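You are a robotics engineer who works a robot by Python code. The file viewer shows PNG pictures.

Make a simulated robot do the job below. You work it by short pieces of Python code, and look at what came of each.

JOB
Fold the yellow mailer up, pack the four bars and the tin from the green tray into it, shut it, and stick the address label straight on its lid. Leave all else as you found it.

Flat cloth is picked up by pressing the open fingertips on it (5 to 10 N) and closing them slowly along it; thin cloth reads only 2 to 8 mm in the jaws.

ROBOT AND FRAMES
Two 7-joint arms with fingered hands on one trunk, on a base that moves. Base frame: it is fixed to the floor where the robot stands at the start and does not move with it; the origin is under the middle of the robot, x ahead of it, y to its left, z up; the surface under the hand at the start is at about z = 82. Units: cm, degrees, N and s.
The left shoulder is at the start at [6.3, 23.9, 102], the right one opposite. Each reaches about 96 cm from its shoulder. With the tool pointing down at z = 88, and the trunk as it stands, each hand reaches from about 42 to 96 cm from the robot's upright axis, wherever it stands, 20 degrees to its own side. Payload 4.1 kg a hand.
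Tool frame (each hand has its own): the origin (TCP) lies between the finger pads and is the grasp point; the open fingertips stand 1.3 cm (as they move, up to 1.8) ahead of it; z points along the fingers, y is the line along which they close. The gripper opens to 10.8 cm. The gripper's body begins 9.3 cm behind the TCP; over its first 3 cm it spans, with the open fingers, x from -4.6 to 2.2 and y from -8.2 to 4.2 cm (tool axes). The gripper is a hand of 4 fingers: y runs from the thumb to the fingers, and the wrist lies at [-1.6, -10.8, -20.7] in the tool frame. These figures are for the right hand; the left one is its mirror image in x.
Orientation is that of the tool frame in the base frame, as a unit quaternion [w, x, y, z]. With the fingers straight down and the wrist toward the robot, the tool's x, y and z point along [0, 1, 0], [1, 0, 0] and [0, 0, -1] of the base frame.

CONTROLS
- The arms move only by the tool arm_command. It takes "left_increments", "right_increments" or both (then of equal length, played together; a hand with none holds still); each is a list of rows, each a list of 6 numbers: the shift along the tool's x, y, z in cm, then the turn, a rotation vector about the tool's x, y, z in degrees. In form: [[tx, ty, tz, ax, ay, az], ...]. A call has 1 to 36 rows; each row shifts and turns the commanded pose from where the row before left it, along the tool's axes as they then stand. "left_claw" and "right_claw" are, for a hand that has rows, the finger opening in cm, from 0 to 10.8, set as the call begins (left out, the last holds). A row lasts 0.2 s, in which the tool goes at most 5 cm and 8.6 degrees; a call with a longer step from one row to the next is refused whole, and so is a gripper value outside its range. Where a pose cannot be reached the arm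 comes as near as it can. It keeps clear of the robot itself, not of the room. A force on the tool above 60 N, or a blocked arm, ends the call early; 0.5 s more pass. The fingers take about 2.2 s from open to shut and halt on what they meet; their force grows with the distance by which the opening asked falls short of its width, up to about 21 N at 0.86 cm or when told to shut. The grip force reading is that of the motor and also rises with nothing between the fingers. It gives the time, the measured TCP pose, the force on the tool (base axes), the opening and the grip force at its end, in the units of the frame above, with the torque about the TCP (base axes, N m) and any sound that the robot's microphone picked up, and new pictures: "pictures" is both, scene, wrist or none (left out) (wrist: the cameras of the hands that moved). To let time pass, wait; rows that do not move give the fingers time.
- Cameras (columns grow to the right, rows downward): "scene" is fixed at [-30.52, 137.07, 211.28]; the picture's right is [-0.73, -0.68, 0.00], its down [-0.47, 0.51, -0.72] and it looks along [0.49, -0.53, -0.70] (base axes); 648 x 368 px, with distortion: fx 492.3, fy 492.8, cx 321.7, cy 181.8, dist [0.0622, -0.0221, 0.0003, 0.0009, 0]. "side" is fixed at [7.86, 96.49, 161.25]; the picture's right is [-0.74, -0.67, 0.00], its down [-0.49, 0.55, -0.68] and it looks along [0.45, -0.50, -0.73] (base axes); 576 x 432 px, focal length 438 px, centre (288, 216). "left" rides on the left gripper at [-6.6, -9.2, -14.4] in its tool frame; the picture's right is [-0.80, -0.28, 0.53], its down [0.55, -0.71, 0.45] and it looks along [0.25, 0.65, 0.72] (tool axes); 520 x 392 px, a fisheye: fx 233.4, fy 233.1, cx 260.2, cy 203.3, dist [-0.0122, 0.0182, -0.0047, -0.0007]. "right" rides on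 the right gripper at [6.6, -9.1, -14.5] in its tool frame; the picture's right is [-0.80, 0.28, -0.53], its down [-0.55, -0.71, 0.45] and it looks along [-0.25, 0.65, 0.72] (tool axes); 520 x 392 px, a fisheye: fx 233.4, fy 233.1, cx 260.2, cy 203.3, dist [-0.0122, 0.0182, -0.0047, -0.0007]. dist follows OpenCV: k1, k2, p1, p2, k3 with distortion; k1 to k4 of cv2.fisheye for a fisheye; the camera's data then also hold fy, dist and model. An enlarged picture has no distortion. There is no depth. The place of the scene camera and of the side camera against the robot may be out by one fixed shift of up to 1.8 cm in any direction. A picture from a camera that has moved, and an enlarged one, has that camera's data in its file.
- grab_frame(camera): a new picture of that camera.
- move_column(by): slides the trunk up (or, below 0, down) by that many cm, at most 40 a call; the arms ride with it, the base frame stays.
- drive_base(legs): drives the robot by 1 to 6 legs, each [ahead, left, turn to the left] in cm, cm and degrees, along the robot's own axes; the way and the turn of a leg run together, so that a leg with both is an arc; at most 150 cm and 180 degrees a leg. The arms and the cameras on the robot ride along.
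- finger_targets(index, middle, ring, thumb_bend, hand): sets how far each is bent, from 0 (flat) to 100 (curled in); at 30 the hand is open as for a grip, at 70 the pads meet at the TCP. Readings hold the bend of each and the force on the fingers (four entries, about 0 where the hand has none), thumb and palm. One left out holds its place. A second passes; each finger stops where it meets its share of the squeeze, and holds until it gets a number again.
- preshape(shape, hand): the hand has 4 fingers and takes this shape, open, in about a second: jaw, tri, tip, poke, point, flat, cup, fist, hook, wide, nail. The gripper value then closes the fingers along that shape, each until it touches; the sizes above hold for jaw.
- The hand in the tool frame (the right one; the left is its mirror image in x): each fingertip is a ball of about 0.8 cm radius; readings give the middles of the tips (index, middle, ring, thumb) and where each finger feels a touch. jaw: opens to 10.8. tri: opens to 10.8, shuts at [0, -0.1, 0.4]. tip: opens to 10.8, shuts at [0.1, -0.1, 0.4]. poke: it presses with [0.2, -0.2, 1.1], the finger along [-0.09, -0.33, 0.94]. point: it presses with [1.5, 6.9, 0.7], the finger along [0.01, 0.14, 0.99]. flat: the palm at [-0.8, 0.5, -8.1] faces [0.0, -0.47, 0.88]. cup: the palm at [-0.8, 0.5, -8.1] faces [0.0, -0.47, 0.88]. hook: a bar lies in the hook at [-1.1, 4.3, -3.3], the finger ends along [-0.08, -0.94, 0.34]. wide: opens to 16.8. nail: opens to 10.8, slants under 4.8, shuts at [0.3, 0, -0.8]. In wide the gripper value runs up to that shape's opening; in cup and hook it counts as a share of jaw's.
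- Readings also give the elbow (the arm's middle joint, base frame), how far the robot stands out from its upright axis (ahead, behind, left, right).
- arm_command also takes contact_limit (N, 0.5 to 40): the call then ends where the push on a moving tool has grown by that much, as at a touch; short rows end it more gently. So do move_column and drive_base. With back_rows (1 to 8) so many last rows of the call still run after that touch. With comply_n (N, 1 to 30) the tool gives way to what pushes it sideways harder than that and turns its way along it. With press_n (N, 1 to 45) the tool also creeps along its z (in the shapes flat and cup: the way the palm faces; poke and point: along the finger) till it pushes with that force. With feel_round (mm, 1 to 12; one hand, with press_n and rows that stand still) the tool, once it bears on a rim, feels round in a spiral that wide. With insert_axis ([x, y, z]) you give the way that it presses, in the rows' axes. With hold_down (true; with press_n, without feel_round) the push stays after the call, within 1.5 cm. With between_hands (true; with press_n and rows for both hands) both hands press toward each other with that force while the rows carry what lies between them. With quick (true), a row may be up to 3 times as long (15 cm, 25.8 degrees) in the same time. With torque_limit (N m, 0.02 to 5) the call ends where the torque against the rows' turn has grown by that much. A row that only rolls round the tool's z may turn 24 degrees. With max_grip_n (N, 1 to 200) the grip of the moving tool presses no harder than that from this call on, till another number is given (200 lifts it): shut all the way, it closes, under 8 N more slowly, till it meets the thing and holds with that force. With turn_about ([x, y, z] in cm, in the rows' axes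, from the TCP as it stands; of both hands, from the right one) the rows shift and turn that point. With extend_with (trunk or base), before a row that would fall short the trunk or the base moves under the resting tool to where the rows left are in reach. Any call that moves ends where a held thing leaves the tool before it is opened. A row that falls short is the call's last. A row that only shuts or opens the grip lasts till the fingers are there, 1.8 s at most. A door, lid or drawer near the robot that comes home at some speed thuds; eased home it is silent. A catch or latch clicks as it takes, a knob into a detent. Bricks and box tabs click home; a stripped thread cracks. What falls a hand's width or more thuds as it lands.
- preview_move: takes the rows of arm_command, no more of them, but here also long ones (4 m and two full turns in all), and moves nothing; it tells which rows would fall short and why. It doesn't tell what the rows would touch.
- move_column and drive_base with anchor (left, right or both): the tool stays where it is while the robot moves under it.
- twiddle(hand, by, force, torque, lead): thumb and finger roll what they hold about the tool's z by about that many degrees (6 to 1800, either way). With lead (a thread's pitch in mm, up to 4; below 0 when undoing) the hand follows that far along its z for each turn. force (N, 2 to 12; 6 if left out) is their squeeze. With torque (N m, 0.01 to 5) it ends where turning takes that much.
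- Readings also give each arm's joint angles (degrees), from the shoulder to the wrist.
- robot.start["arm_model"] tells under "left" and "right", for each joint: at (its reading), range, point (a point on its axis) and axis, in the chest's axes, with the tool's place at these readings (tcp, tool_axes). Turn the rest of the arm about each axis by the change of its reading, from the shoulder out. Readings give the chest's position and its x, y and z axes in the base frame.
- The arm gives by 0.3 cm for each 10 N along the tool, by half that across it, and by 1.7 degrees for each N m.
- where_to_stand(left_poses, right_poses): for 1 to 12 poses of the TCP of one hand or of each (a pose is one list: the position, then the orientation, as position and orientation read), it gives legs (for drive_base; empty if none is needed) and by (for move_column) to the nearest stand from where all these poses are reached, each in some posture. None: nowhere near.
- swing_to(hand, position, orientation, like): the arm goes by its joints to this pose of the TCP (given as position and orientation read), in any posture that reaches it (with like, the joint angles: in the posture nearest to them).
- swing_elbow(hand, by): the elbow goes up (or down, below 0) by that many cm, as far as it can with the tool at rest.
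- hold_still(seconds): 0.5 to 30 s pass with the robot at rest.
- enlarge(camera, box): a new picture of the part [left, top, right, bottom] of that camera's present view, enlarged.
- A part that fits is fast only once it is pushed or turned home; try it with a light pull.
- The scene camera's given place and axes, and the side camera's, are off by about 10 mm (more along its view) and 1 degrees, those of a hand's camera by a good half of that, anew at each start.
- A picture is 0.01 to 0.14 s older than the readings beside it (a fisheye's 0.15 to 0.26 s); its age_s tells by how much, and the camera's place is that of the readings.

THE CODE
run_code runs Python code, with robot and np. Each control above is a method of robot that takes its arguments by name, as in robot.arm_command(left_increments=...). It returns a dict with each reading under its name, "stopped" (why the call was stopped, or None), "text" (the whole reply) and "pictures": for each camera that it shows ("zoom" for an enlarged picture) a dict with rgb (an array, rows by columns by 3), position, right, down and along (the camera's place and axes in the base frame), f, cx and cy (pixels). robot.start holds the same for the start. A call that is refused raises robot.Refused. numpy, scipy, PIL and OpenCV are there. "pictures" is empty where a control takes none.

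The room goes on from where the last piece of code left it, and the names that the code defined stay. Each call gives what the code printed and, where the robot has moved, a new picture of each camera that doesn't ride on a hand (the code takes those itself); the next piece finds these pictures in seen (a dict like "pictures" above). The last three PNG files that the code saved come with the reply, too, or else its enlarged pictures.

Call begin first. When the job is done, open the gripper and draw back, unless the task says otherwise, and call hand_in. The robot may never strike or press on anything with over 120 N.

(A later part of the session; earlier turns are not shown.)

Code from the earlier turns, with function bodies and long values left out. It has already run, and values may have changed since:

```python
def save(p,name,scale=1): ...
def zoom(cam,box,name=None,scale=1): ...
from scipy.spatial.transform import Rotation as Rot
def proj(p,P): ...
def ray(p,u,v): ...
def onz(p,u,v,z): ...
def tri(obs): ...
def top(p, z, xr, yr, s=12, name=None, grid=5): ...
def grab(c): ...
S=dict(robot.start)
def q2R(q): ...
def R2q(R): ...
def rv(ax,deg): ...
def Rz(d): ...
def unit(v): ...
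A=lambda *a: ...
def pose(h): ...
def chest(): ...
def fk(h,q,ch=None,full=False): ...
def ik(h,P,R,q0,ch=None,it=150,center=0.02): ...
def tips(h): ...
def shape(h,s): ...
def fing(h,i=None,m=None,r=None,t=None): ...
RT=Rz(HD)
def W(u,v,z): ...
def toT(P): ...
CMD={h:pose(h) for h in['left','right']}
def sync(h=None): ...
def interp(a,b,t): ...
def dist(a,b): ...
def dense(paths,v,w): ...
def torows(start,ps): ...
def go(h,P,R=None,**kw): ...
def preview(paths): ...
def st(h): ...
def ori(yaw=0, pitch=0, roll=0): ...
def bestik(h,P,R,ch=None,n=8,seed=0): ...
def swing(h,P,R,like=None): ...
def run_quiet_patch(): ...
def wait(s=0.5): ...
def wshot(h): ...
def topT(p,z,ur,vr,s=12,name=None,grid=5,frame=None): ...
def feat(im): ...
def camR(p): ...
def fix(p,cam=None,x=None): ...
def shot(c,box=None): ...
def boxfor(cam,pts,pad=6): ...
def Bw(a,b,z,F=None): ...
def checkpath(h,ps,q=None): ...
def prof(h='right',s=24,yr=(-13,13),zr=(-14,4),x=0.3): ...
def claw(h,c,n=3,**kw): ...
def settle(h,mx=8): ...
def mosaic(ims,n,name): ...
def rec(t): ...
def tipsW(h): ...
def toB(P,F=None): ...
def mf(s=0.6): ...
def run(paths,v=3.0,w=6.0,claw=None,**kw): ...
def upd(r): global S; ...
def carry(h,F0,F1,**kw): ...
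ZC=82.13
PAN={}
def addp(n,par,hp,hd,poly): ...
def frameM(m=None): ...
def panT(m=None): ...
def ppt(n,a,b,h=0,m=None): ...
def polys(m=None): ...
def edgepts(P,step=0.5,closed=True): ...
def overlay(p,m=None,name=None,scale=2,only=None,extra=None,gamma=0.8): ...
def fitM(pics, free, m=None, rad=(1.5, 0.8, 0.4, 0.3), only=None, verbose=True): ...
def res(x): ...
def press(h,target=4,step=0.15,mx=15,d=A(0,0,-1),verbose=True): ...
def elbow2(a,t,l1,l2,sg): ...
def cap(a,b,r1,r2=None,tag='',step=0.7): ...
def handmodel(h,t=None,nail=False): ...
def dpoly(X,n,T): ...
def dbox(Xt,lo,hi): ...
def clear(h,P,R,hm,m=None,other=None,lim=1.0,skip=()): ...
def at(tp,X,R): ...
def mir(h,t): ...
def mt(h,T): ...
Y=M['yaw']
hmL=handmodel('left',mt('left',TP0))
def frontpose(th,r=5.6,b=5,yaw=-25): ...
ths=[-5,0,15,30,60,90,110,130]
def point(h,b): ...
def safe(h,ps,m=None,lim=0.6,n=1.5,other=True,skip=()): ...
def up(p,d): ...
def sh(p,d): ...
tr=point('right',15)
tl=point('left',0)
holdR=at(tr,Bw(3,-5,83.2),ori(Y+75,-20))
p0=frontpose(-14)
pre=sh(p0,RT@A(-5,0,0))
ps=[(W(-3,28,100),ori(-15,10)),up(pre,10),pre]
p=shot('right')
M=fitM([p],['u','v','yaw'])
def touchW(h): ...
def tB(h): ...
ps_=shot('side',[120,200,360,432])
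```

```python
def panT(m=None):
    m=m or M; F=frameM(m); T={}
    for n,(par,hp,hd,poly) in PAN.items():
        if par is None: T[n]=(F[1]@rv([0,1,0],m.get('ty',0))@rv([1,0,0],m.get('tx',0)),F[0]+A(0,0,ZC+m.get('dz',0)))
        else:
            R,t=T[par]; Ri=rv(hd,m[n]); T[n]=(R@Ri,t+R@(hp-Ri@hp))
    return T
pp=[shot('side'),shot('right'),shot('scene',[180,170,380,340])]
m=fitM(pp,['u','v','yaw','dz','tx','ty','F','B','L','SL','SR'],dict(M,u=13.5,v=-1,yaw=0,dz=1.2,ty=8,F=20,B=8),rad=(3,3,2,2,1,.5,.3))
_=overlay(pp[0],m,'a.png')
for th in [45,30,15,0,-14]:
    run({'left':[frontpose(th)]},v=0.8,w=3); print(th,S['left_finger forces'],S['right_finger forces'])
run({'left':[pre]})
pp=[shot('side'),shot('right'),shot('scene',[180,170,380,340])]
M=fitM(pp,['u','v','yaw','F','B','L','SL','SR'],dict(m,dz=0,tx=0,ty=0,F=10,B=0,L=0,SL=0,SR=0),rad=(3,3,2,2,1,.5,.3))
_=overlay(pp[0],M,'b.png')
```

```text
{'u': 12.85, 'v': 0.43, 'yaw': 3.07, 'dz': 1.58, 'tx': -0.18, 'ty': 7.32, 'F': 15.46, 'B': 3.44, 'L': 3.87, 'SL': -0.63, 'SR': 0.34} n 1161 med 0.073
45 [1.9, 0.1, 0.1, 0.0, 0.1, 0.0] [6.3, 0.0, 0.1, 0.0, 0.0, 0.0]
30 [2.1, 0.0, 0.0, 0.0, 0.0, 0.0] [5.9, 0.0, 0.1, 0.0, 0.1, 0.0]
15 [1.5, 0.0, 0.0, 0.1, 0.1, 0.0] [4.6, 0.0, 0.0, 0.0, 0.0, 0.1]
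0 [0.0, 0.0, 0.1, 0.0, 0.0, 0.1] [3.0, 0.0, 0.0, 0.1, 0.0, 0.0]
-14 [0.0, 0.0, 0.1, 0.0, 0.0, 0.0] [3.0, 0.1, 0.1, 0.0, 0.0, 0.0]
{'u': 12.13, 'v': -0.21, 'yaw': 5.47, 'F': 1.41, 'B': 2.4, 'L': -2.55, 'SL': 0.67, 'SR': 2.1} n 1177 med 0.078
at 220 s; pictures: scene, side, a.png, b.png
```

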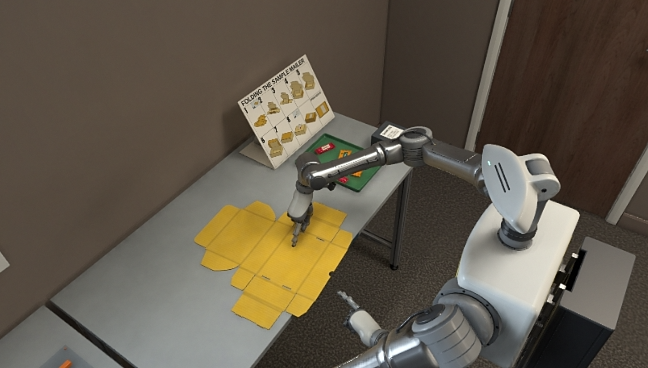

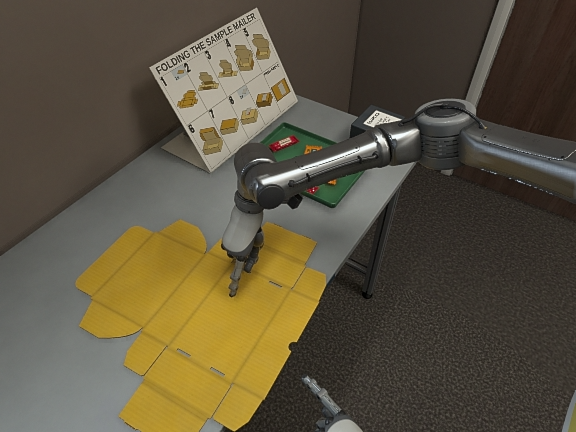

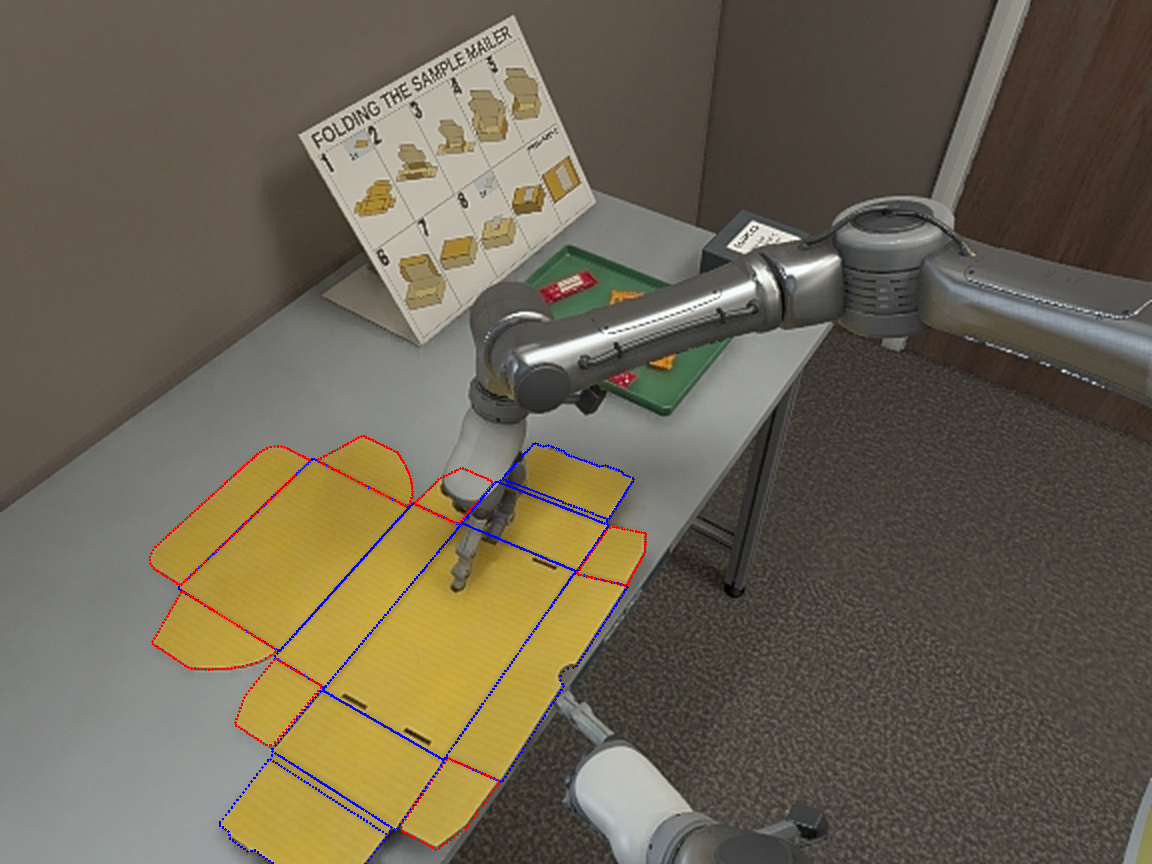

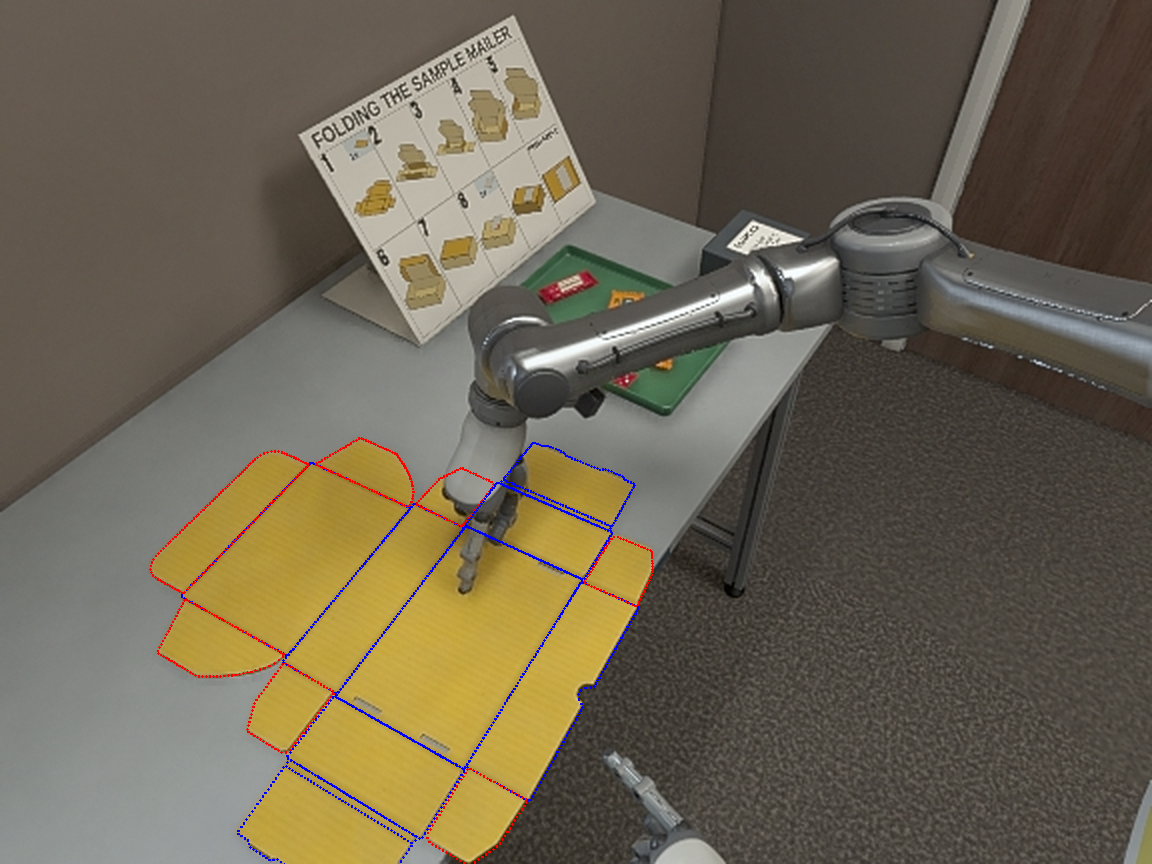

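```python
for k in['F','B','L','SL','SR']: M[k]=0.
BF=frameM(); Y=M['yaw']
go('right',CMD['right'][0]+A(0,0,6))
shape('right','tip'); claw('right',10.8); settle('right'); t=tips('right'); print(t)
def hold2(h,X,yaw,roll=0,t=None,idx=(0,3)):
    t=tips(h) if t is None else t
    a,b=t[idx[0]],t[idx[1]]; d=a-b
    R=ori(yaw,0); e=unit(d); ax=np.cross(e,[0,1,0]); R0=Rot.from_rotvec(ax/np.linalg.norm(ax)*np.arcsin(np.linalg.norm(ax))).as_matrix()
    R=ori(yaw,0,roll)@R0
    return at((a+b)/2,X,R)
holdR=hold2('right',Bw(-4.6,0,83.1),Y+90,10)
hmR=handmodel('right')
print(checkpath('right',[holdR]),clear('right',*holdR,hmR,dict(M,F=100)),toB(tips('right')@holdR[1].T+holdR[0]))
def frontpose(th,r=5.8,b=2.5,yaw=-15,tp=None):
    el=np.interp(th,[0,30,130],[-8,-15,-40])
    return at(tips('left')[0] if tp is None else tp,ppt('F',-7.45-r,b,-0.88,dict(M,F=th)),ori(Y+yaw,el+41))
for th in [-14,0,60,90,110]: print(th,clear('left',*frontpose(th),hmL,dict(M,F=max(th,0)),(holdR,hmR)))
ps=[up(holdR,6),up(holdR,1)]; print(safe('right',ps),preview({'right':ps}))
```

```text
[[-0.05  5.73  0.48]
 [-0.86 -0.36 -5.11]
 [-2.71 -0.72 -6.  ]
 [-0.72 -6.09  0.21]]
[([58, 30, -61, 83, 95, -64, -38], np.float64(0.0), np.float64(0.0), 51, [-12.0, -35.0, 108.0])] {'table:thbtip': 0.2, 'table:idxtip': 0.3, 'base:thbtip': 0.1, 'base:idxtip': 0.1, 'F:thb': 0.7, 'F:idx': 0.8} [[-4.6         5.92102609 83.1       ]
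 [-3.20022479 -0.33091393 88.38641422]
 [-1.24899972 -0.81520499 88.93630773]
 [-4.6        -5.92102609 83.1       ]]
-14 {'table:idxtip': 0.4, 'F:idx': 0.8, 'F:idxtip': 0.8}
0 {'table:idxtip': 0.8, 'F:idx': -0.2, 'F:idxtip': -0.4}
60 {'F:idx': 0.8, 'F:idxtip': 0.0}
90 {'F:idxtip': 0.0}
110 {'F:idxtip': 0.0, 'other:idx': 0.6, 'other:idxtip': 0.0}
{} every row is in reach
right fingertips at the last pose, as now bent (base frame): [[39.6, 76.0, 84.4], [42.5, 70.3, 89.6], [44.5, 70.3, 90.2], [42.4, 64.6, 84.3]]
at 224 s; pictures: scene, side
```

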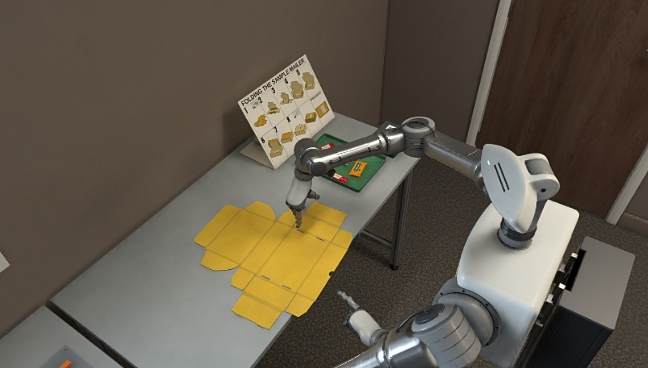

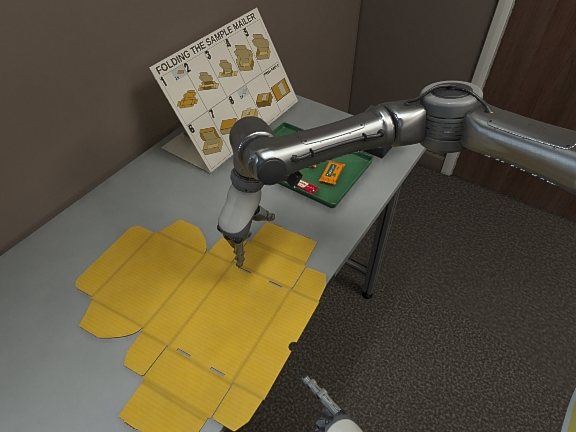

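```python
run({'right':ps}); run({'right':[holdR]},v=0.5); press('right',13,0.15); st('right'); print(tB('right'))
tl=tips('left')[0].copy()
p0=frontpose(-12,tp=tl); run({'left':[sh(p0,RT@A(-3,0,0))]}); run({'left':[p0]},v=1)
def angF(h='left',i=0):
    x=toB(tipsW(h)[i],frameM()); da=-(x[0]+7.45); dz=x[2]-ZC; r=np.hypot(da,dz)
    return round(np.degrees(np.arctan2(dz,da)+np.arcsin(0.88/r)),1),round(r,1)
for th in [0,15,30,45,60,75]:
    run({'left':[frontpose(th)]},v=0.8,w=3); f=mf()
    print(th,angF(),S['left_finger forces'][0],f['left'],tB('left')[:1],S['right_finger forces'],f['right'])
    if np.linalg.norm(f['left'])>10: break
def look(free,m=None,rad=(2,2,1,.5,.3),name='a.png',cams=('side','right','scene'),show=0,box=[60,170,360,432]):
    pp=[shot(c,box) if c=='side' else shot(c,[180,150,390,340]) if c=='scene' else shot(c) for c in cams]
    m=fitM(pp,free,m,rad=rad) if free else (m or M)
    if name: overlay(pp[show],m,name)
    return m,pp
m,pp=look(['u','v','yaw','dz','tx','ty','F'],dict(M,F=angF()[0])); _=overlay(pp[1],m,'b.png')
```

```text
off right 0.63 0.7 [-0.3, 0.3, 9.3]
  off right 0.62 0.3 [-1.1, 1.7, 9.9]
  off right 0.9 0.4 [-1.9, 3.7, 13.0]
  off right 1.07 0.5 [-1.5, 5.9, 13.4]
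press right [ 7.22 -0.49 82.16] [8.8, 0.1, 0.0, 0.1, 5.4, 0.0] [-1.5, 5.9, 13.4]
right uvz [ 7.18 -0.28 83.21] err [-0.04  0.2   1.05] F [-0.7  6.1 13.4] ff [8.8, 0.1, 0.0, 0.1, 5.4, 0.0] q [58, 31, -62, 83, 96, -62, -38]
[[-4.53, 6.37, 82.37], None, None, [-4.55, -6.32, 82.33]]
0 (np.float64(-1.2), np.float64(5.8)) 0.0 [-0.2   0.23 -0.18] [] [8.8, 0.1, 0.0, 0.1, 5.4, 0.0] [-1.08  3.74 14.45]
15 (np.float64(11.4), np.float64(5.9)) 1.7 [-0.16 -0.66 -2.78] [[-13.39, 2.83, 83.27]] [9.6, 0.0, 0.0, 0.0, 4.5, 0.1] [-0.66  3.12 14.36]
30 (np.float64(26.1), np.float64(5.9)) 5.0 [-2.92  0.48 -3.56] [[-12.75, 2.79, 84.76]] [8.6, 0.0, 0.0, 0.0, 9.3, 0.1] [ 0.56 -1.13 16.96]
45 (np.float64(41.4), np.float64(5.5)) 3.9 [-2.85  0.34 -2.71] [[-11.24, 2.48, 85.28]] [8.0, 0.0, 0.0, 0.1, 10.4, 0.1] [ 0.42 -2.47 18.17]
60 (np.float64(50.5), np.float64(5.6)) 4.4 [-3.52 -1.46 -2.19] [[-11.13, 2.96, 86.49]] [7.1, 0.0, 0.0, 0.0, 11.8, 0.0] [ 1.73 -3.38 18.5 ]
75 (np.float64(69.1), np.float64(5.5)) 3.7 [-4.21 -1.37 -1.3 ] [[-9.31, 2.55, 86.82]] [8.4, 0.0, 0.0, 0.0, 10.4, 0.0] [ 2.06 -2.74 18.58]
{'u': 12.24, 'v': -0.22, 'yaw': 5.27, 'dz': 0.3, 'tx': -0.13, 'ty': 0.08, 'F': 66.7} n 962 med 0.054
at 246 s; pictures: scene, side, a.png, b.png
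```

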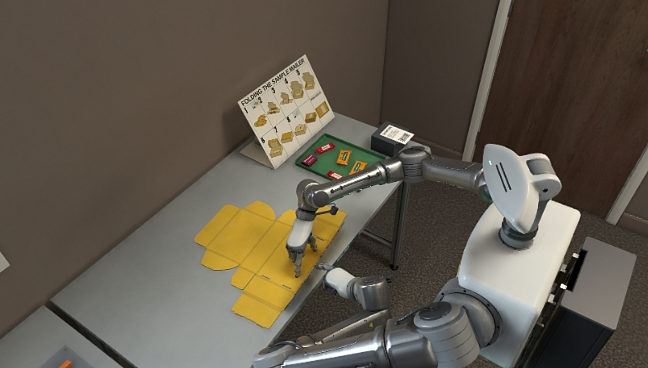

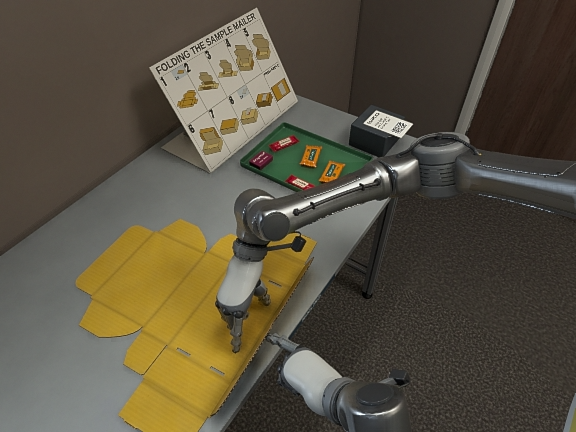

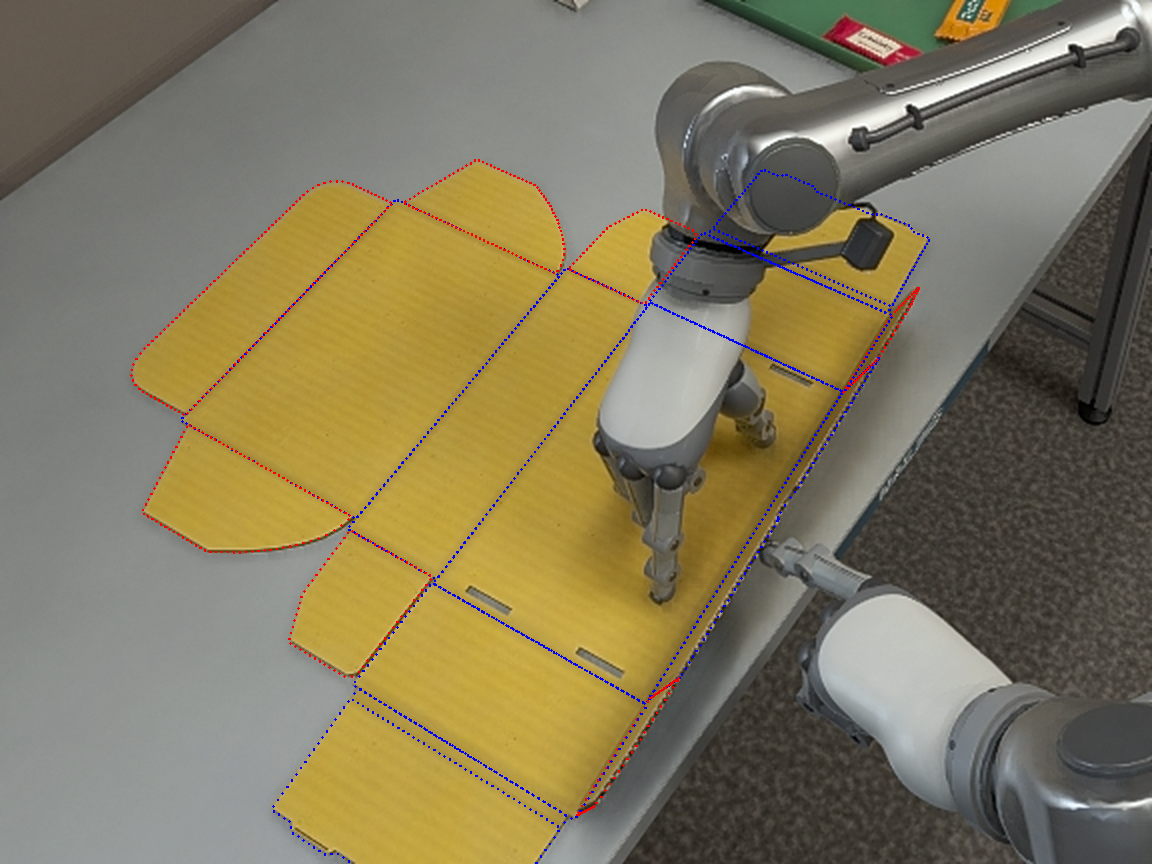

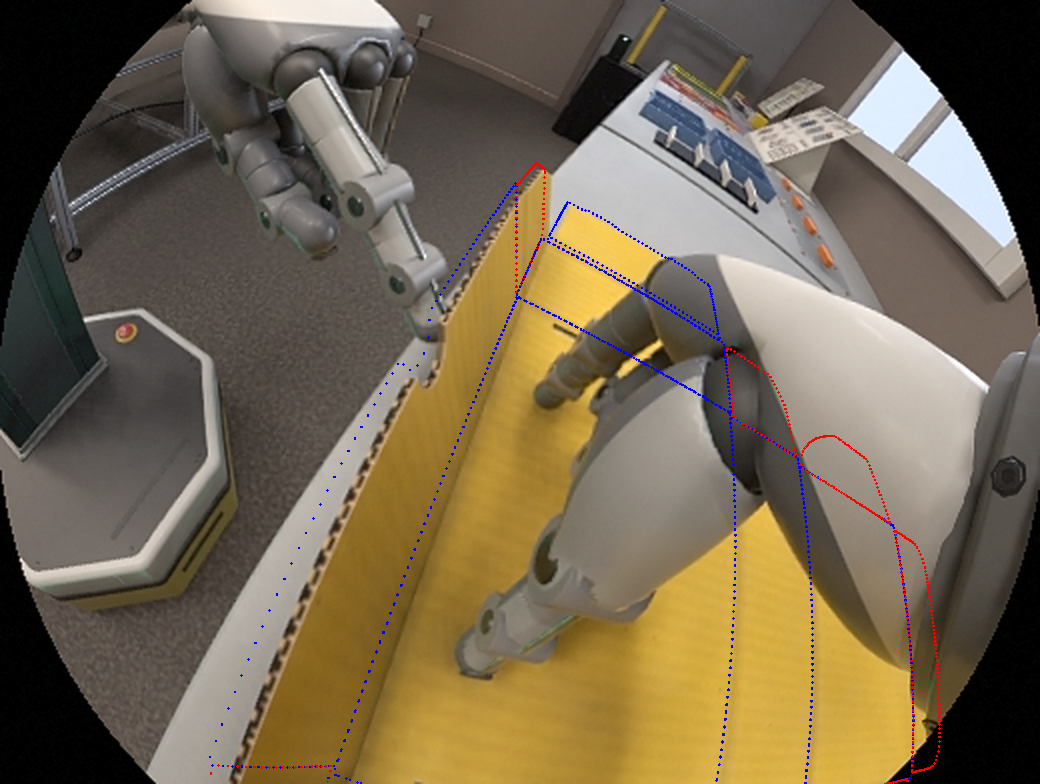

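```python
for th in [88,102]:
    run({'left':[frontpose(th)]},v=0.8,w=3); f=mf()
    print(th,angF(),S['left_finger forces'][0],f['left'],tB('left')[:1],S['right_finger forces'],f['right'])
for th in [92,84,76,68,55]:
    run({'left':[frontpose(th)]},v=0.8,w=3); f=mf()
    print(th,angF(),S['left_finger forces'][0],f['left'],tB('left')[:1])
m,pp=look(['F'],dict(M,F=78),cams=('right','side','scene'),name='a.png'); wait(5)
m,pp=look(['F'],m,cams=('right','side','scene'),name=None); wait(20)
m,pp=look(['F'],m,cams=('right','side','scene'),name='b.png')
```

```text
88 (np.float64(97.1), np.float64(7.2)) 0.0 [ 0.17 -0.13 -0.12] [] [8.8, 0.0, 0.0, 0.0, 9.7, 0.1] [ 1.13 -0.16 18.2 ]
102 (np.float64(101.5), np.float64(5.7)) 0.0 [ 0.16 -0.12  0.04] [] [1.6, 0.1, 0.0, 0.0, 13.6, 0.1] [ 0.88 -0.81 15.57]
92 (np.float64(92.6), np.float64(5.8)) 0.0 [ 0.26  0.12 -0.1 ] []
84 (np.float64(84.1), np.float64(5.8)) 0.1 [-0.08  0.35 -0.11] []
76 (np.float64(75.5), np.float64(5.8)) 0.2 [0.11 0.44 0.1 ] []
68 (np.float64(69.0), np.float64(5.7)) 0.2 [-0.02 -0.09  0.24] []
55 (np.float64(55.0), np.float64(5.9)) 0.5 [ 0.25 -0.53  0.8 ] [[-12.46, 2.67, 86.14]]
{'F': 104.98} n 676 med 0.232
{'F': 115.43} n 697 med 0.231
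{'F': 115.16} n 694 med 0.229
at 285 s; pictures: scene, side, a.png, b.png
```

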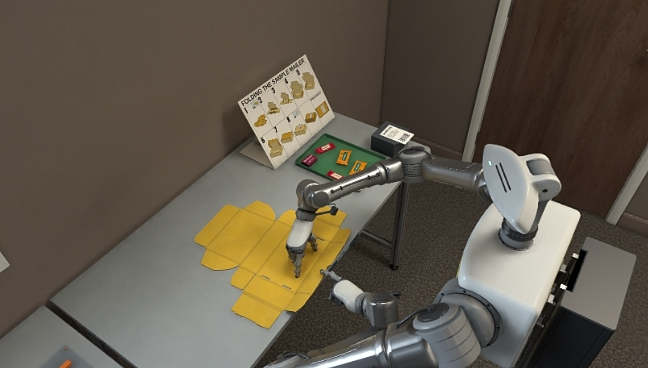

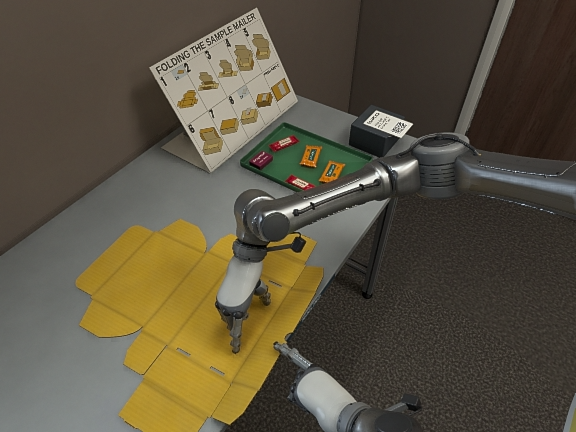

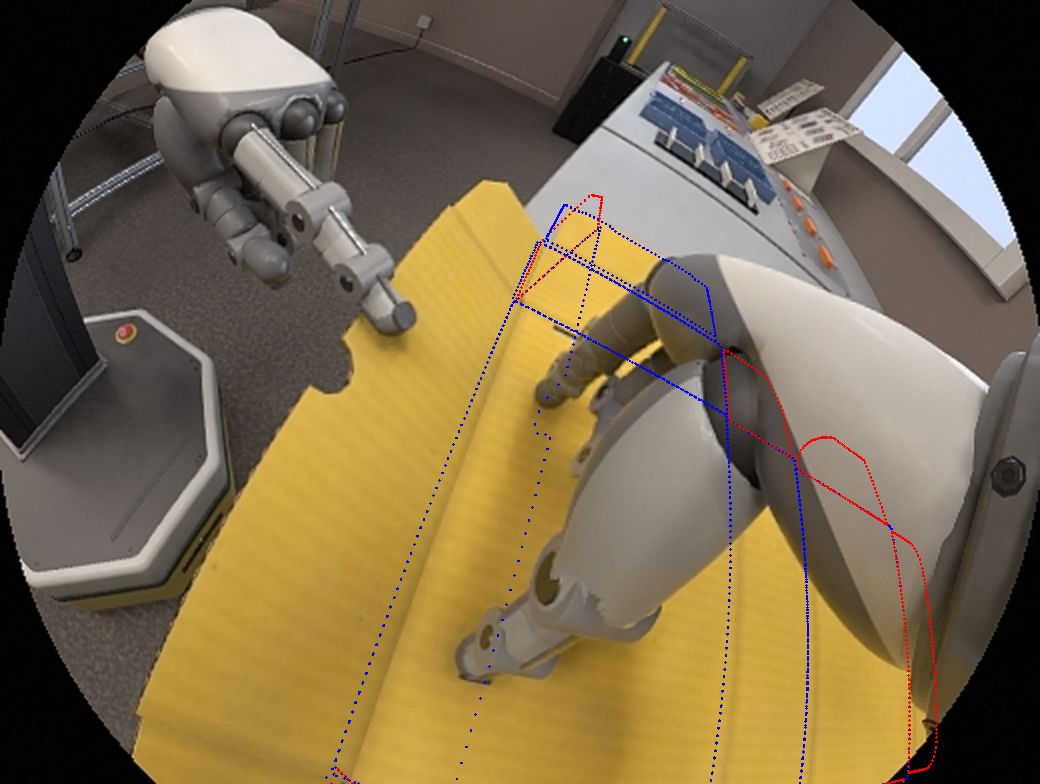

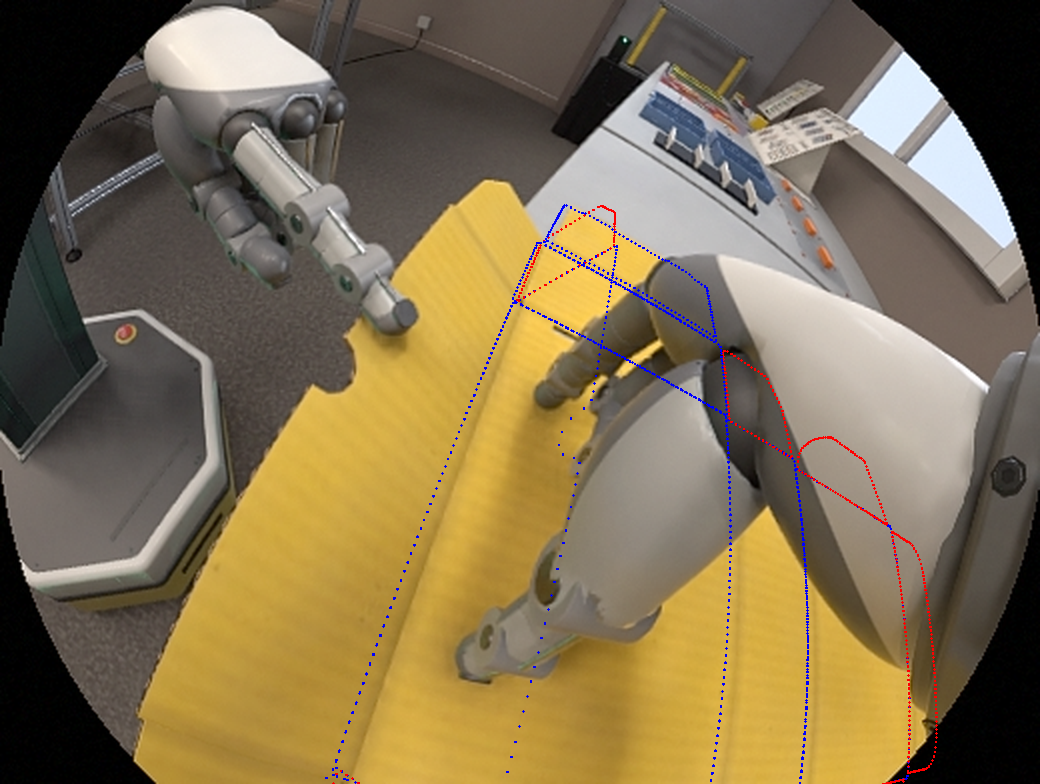

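```python
go('left',CMD['left'][0]+RT@A(-4,4,8))
m,pp=look(['F'],dict(M,F=30),cams=('right','side','scene'),name='a.png',rad=(1,1,.5,.3))
go('right',CMD['right'][0]+A(0,0,5))
def thumbonly(h):
    shape(h,'jaw'); claw(h,10.8); settle(h); fing(h,100,100,100,None); settle(h); settle(h); return tips(h)
print(thumbonly('left'),S['left_bend'])
M,pp=look(['u','v','yaw','F'],m,rad=(1,1,.5,.3),name='b.png')
BF=frameM(); Y=M['yaw']; hmL=handmodel('left'); hmR=handmodel('right'); tl=tips('left')[3].copy()
holdR=hold2('right',Bw(1.5,-9,83.1),Y+90,0)
def fp(th,r=5.0,b=4,yaw=5):
    return at(tl,ppt('F',-7.45-r,b,-0.88,dict(M,F=th)),ori(Y+yaw,np.interp(th,[20,70,180],[55,25,20])))
ths=[10,25,45,70,90,110,130,150,170]
for th,c in zip(ths,checkpath('left',[fp(t) for t in ths])): print(th,c,clear('left',*fp(th),hmL,dict(M,F=max(th,M['F'])),(holdR,hmR)))
print(clear('right',*holdR,hmR,dict(M,F=150)))
```

```text
{'F': 39.5} n 935 med 0.208
[[-0.65 -0.52 -6.27]
 [ 1.15 -0.76 -6.14]
 [ 2.68 -0.97 -6.83]
 [ 0.73 -6.12  0.21]] [100.0, 100.0, 100.0, 23.0]
{'u': 12.43, 'v': -0.35, 'yaw': 5.37, 'F': 36.46} n 1007 med 0.049
10 ([29, 20, -79, 95, -60, -93, 100], np.float64(0.0), np.float64(0.0), 22, [-26.0, 32.0, 92.0]) {'table:thbtip': -0.2}
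25 ([20, 16, -66, 98, -65, -81, 90], np.float64(0.0), np.float64(0.0), 34, [-32.0, 31.0, 89.0]) {'table:thbtip': 0.7, 'F:thb': 0.1, 'F:thbtip': 0.2}
45 ([17, 10, -56, 102, -54, -78, 74], np.float64(0.0), np.float64(0.0), 33, [-33.0, 27.0, 88.0]) {'F:thb': -0.7, 'F:thbtip': -0.7}
70 ([21, 5, -47, 104, -36, -83, 60], np.float64(0.0), np.float64(0.0), 28, [-31.0, 24.0, 89.0]) {'F:thb': -0.4, 'F:thbtip': -0.4}
90 ([23, 5, -45, 102, -34, -83, 59], np.float64(0.0), np.float64(0.0), 28, [-29.0, 24.0, 89.0]) {'F:thb': 0.3, 'F:thbtip': 0.0}
110 ([25, 5, -43, 100, -31, -82, 59], np.float64(0.0), np.float64(0.0), 28, [-28.0, 23.0, 90.0]) {'F:thb': 0.9, 'F:thbtip': 0.0}
130 ([27, 5, -43, 97, -29, -81, 60], np.float64(0.0), np.float64(0.0), 28, [-27.0, 24.0, 91.0]) {'F:thbtip': 0.0}
150 ([29, 6, -43, 93, -27, -79, 62], np.float64(0.0), np.float64(0.0), 29, [-26.0, 24.0, 91.0]) {'F:thbtip': 0.0}
170 ([30, 7, -44, 90, -25, -77, 64], np.float64(0.0), np.float64(0.0), 30, [-25.0, 25.0, 92.0]) {'base:thbtip': 0.9, 'F:thbtip': 0.0}
{'table:thbtip': 0.2, 'table:idxtip': 0.3, 'base:idxtip': 0.1, 'SR:thbtip': 0.1}
at 303 s; pictures: scene, side, a.png, b.png
```

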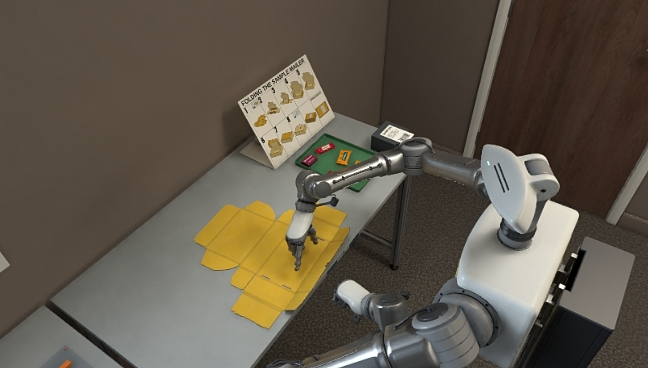

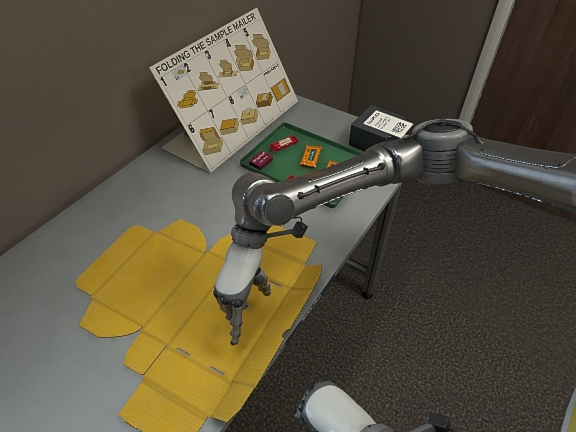

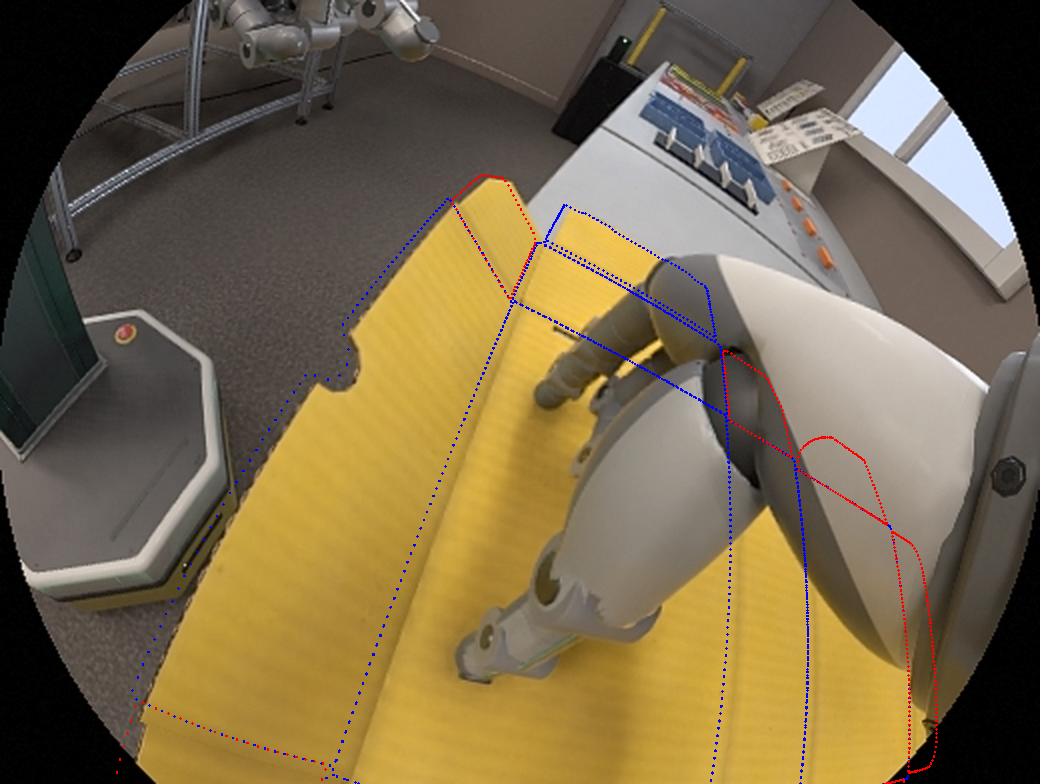

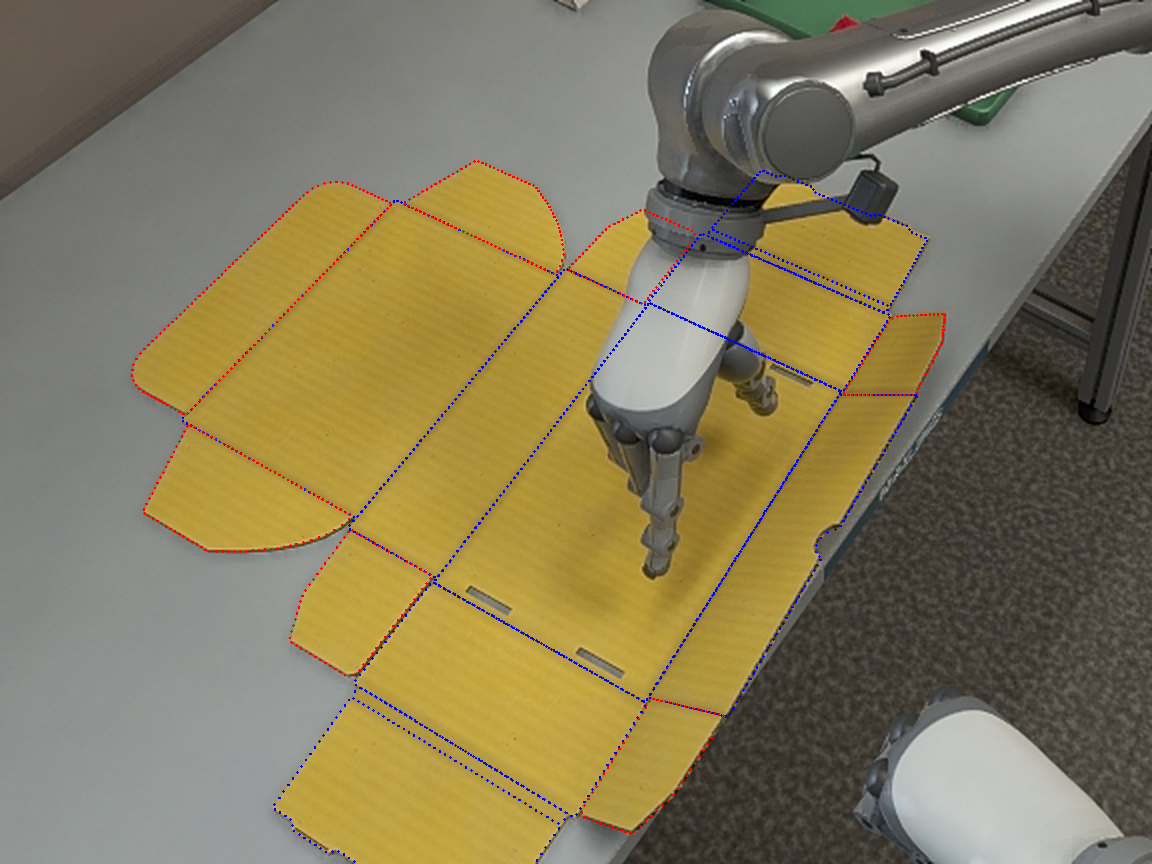

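```python
go('left',W(0,22,98),ori(-30,10))
go('left',W(25,28,95),ori(-70,0))
shape('left','nail'); claw('left',4.3); settle('left'); print(tips('left'))
fing('left',i=5); settle('left'); print(tips('left'),S['left_bend'],S['left_shape'],S['left_opening'])
def handmodel(h,t=None,nail=None):
    t=np.array(tips(h) if t is None else t,float).copy(); sg=1 if h=='right' else -1; t[:,0]*=sg
    nt=(-3.6<t[3,1]<0 and -1.3<t[3,2]<-0.45); ni=(0<t[0,1]<3.5 and -1.2<t[0,2]<-0.4)
    sp=[]
    sp+=cap((-1.6,-10.8,-20.7),(-1.4,-6,-14.5),4.3,3.6,'wrist',1.5)+cap((-1.4,-6,-14.5),(-1.2,-2,-11.3),3.4,2.5,'palm',1.2)
    for x in(0.8,-1.2,-3.2): sp+=cap((x,-3,-11.8),(x,2.6,-9.2),1.9,1.5,'palm',1.2)
    sp+=cap((6.6,-9.1,-14.5),(7.1,-10.4,-16),2.1,2.1,'cam')+cap((7,-10.4,-16),(1,-9,-17),1,1,'cam',1.2)
    for i,(mc,nm) in enumerate([((1.2,3.3,-8.7),'idx'),((-1,3.4,-8.9),'mid'),((-3.3,3.0,-9.3),'ring')]):
        mc=A(*mc); tp=t[i]; L=np.linalg.norm(tp-mc); l1=[5.0,5.6,5.3][i]
        if i==0 and ni: dip=tp+A(0,1.65,-0.8); pip=elbow2(mc,dip,l1,2.8,1)
        elif L<6.3:
            pip=A(mc[0]+0.2*(i>0)-0.2*(i==0),3.1,[-3.7,-3.3,-4][i]); dip=A(tp[0],0.1,[-3.9,-3.5,-4.1][i])
        else:
            pip=elbow2(mc,tp,l1,[4.45,4.9,4.6][i],1); dip=pip+(tp-pip)*0.62
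        sp+=cap(mc,pip,1.0,0.92,nm)+cap(pip,dip,0.88,0.82,nm)+cap(dip,tp,0.8,0.78,nm+'tip')
    tb=A(0.6,-3.3,-10.3); tp=t[3]
    if nt: ip=tp+A(0,-2.3,-0.9); mcp=elbow2(tb,ip,5.0,3.6,-1)
    elif tp[1]>2.5 and np.linalg.norm(tp-tb)<10.5: mcp=A(0.8,-2,-5.3); ip=A(1,1,-2.9)
    elif np.linalg.norm(tp-tb)<8.5: mcp=A(0,-4.9,-5.5); ip=A(0.4,-2.3,-2.9)
    else: mcp=elbow2(tb,tp,5.0,5.85,-1); ip=mcp+(tp-mcp)*0.6
    sp+=cap(tb,mcp,1.6,1.3,'thb')+cap(mcp,ip,1.05,0.98,'thb')+cap(ip,tp,0.88,0.8,'thbtip')
    C=np.array([s[0] for s in sp]); C[:,0]*=sg
    return C,np.array([s[1] for s in sp]),np.array([s[2] for s in sp])
tl=tips('left')[3].copy(); hmL=handmodel('left')
holdR=hold2('right',Bw(3.5,-4,83.1),Y+90,0)
ins=at(tl,Bw(23.3,18,83.2),ori(Y-90,-5))
print(checkpath('left',[ins]),clear('left',*ins,hmL,M,(holdR,hmR)))
print(checkpath('right',[holdR]),clear('right',*holdR,hmR,dict(M,B=75,L=10)))
```

```text
[[-0.1   2.9  -0.77]
 [ 1.01 -0.39 -5.1 ]
 [ 2.64 -0.71 -5.92]
 [ 0.04 -2.91 -0.89]]
[[-1.2   9.72 -1.99]
 [ 1.01 -0.39 -5.1 ]
 [ 2.64 -0.71 -5.92]
 [ 0.05 -2.99 -0.93]] [5.0, 93.0, 95.0, 34.0] fingers 11.43
[([82, 21, -146, 24, 55, 60, 68], np.float64(17.91), np.float64(33.3), 1, [-7.0, 26.0, 118.0])] {'table:thbtip': 0.3, 'table:idxtip': 0.3, 'L:idxtip': 0.2}
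[([60, 28, -58, 69, 94, -62, -53], np.float64(0.0), np.float64(0.0), 51, [-11.0, -33.0, 110.0])] {'table:thbtip': 0.2, 'table:idxtip': 0.3, 'base:thbtip': 0.1, 'base:idxtip': 0.1, 'SR:thbtip': 1.0}
at 316 s; pictures: scene, side
```

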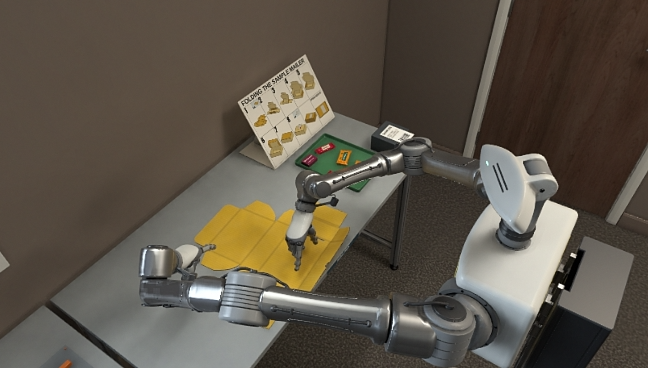

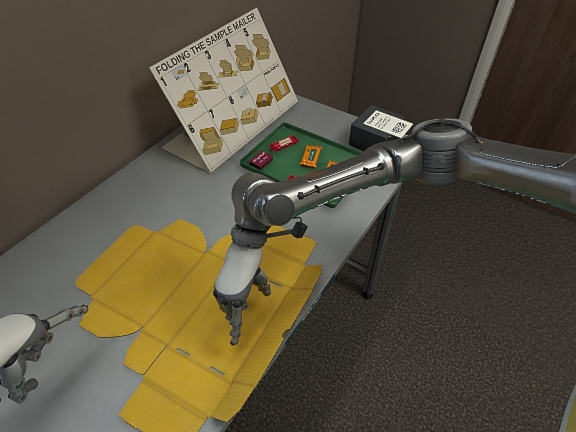

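```python
fing('left',i=0); settle('left')
go('right',CMD['right'][0]+A(0,0,5))
upd(robot.drive_base(legs=[[14,0,0]])); sync(); print(S['robot x, y, heading'],toT(chest()[0]))
st('left'); st('right')
tl=tips('left')[3].copy(); hmL=handmodel('left'); print(tips('left'))
ins=at(tl,Bw(23.3,18.2,83.3),ori(Y-90,-3))
pl=[up(ins,8),up(ins,1)]; prr=[up(holdR,8),up(holdR,1)]
print(checkpath('left',pl),safe('left',pl),safe('right',prr))
print(preview({'left':pl,'right':prr}))
```

```text
[-5.42, 64.13, 7.9] [-38.70572973   0.21583828 123.85      ]
left uvz [39.32 28.09 95.2 ] err [0. 0. 0.] F [-0.5 -0.1  0. ] ff [0.0, 0.0, 0.0, 0.0, 0.0, 0.1] q [89, 45, -136, 45, 11, 55, 81]
right uvz [21.29 -0.63 92.34] err [0. 0. 0.] F [-0.5 -0.8 -0.6] ff [0.0, 0.0, 0.0, 0.1, 0.0, 0.1] q [64, 36, -59, 92, 99, -66, -30]
[[-1.27 10.62 -2.87]
 [ 1.01 -0.39 -5.1 ]
 [ 2.64 -0.71 -5.92]
 [ 0.02 -2.91 -0.88]]
[([82, 42, -113, 51, -20, 52, 88], np.float64(0.0), np.float64(0.0), 34, [6.0, 38.0, 124.0]), ([72, 37, -101, 41, -30, 55, 87], np.float64(0.0), np.float64(0.0), 39, [5.0, 37.0, 116.0])] {} {}
every row is in reach
left fingertips at the last pose, as now bent (base frame): [[66.2, 81.0, 85.6], [65.9, 92.1, 88.4], [67.5, 92.7, 89.2], [64.4, 94.5, 84.3]]
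right fingertips at the last pose, as now bent (base frame): [[48.9, 74.1, 84.1], [50.9, 68.0, 89.5], [52.7, 68.0, 90.4], [51.6, 62.5, 84.1]]
at 321 s; pictures: scene, side
```

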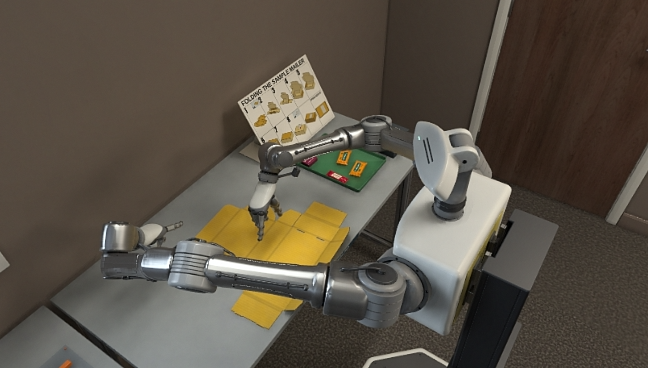

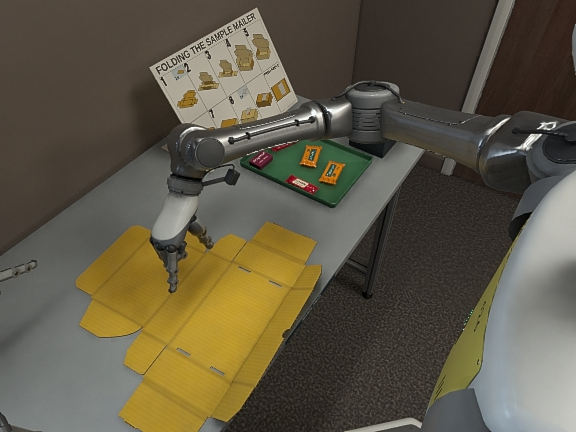

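```python
run({'left':pl,'right':prr}); run({'right':[holdR]},v=0.5); press('right',8,0.15)
run({'left':[ins]},v=0.5); press('left',1.0,0.08); st('left'); print(tB('left'),toB(tipsW('left')[3]),tips('left')[3])
def closeup(cam,X,rad=4,name=None,m=None,only=[],scale=1.6,extra=None):
    pts=[np.asarray(X)+A(i,j,k)*rad for i in(-1,1) for j in(-1,1) for k in(-.5,.5)]
    p=shot(cam,boxfor(cam,pts,1)); im=overlay(p,m,name,scale,only,extra); return p,im
_=closeup('left',Bw(23.3,17,82.5),3,'a.png'); _=closeup('side',Bw(23.3,17,82.5),3,'b.png')
```

```text
press right [15.95 -3.86 82.81] [1.8, 0.1, 0.0, 0.0, 6.9, 0.0] [-1.0, -0.4, 8.1]
press left [34.17 17.1  81.79] [0.1, 0.0, 0.0, 0.0, 3.7, 0.0] [0.3, 0.4, 2.6]
left uvz [34.14 17.07 81.9 ] err [-0.04 -0.03  0.11] F [0.4 0.4 2.6] ff [0.1, 0.0, 0.0, 0.0, 3.7, 0.0] q [78, 35, -124, 44, -5, 49, 77]
[None, None, None, [22.87, 17.95, 82.0]] [23.34376106 18.15365776 82.86578693] [ 0.09 -2.89 -0.81]
at 333 s; pictures: scene, side, a.png, b.png
```

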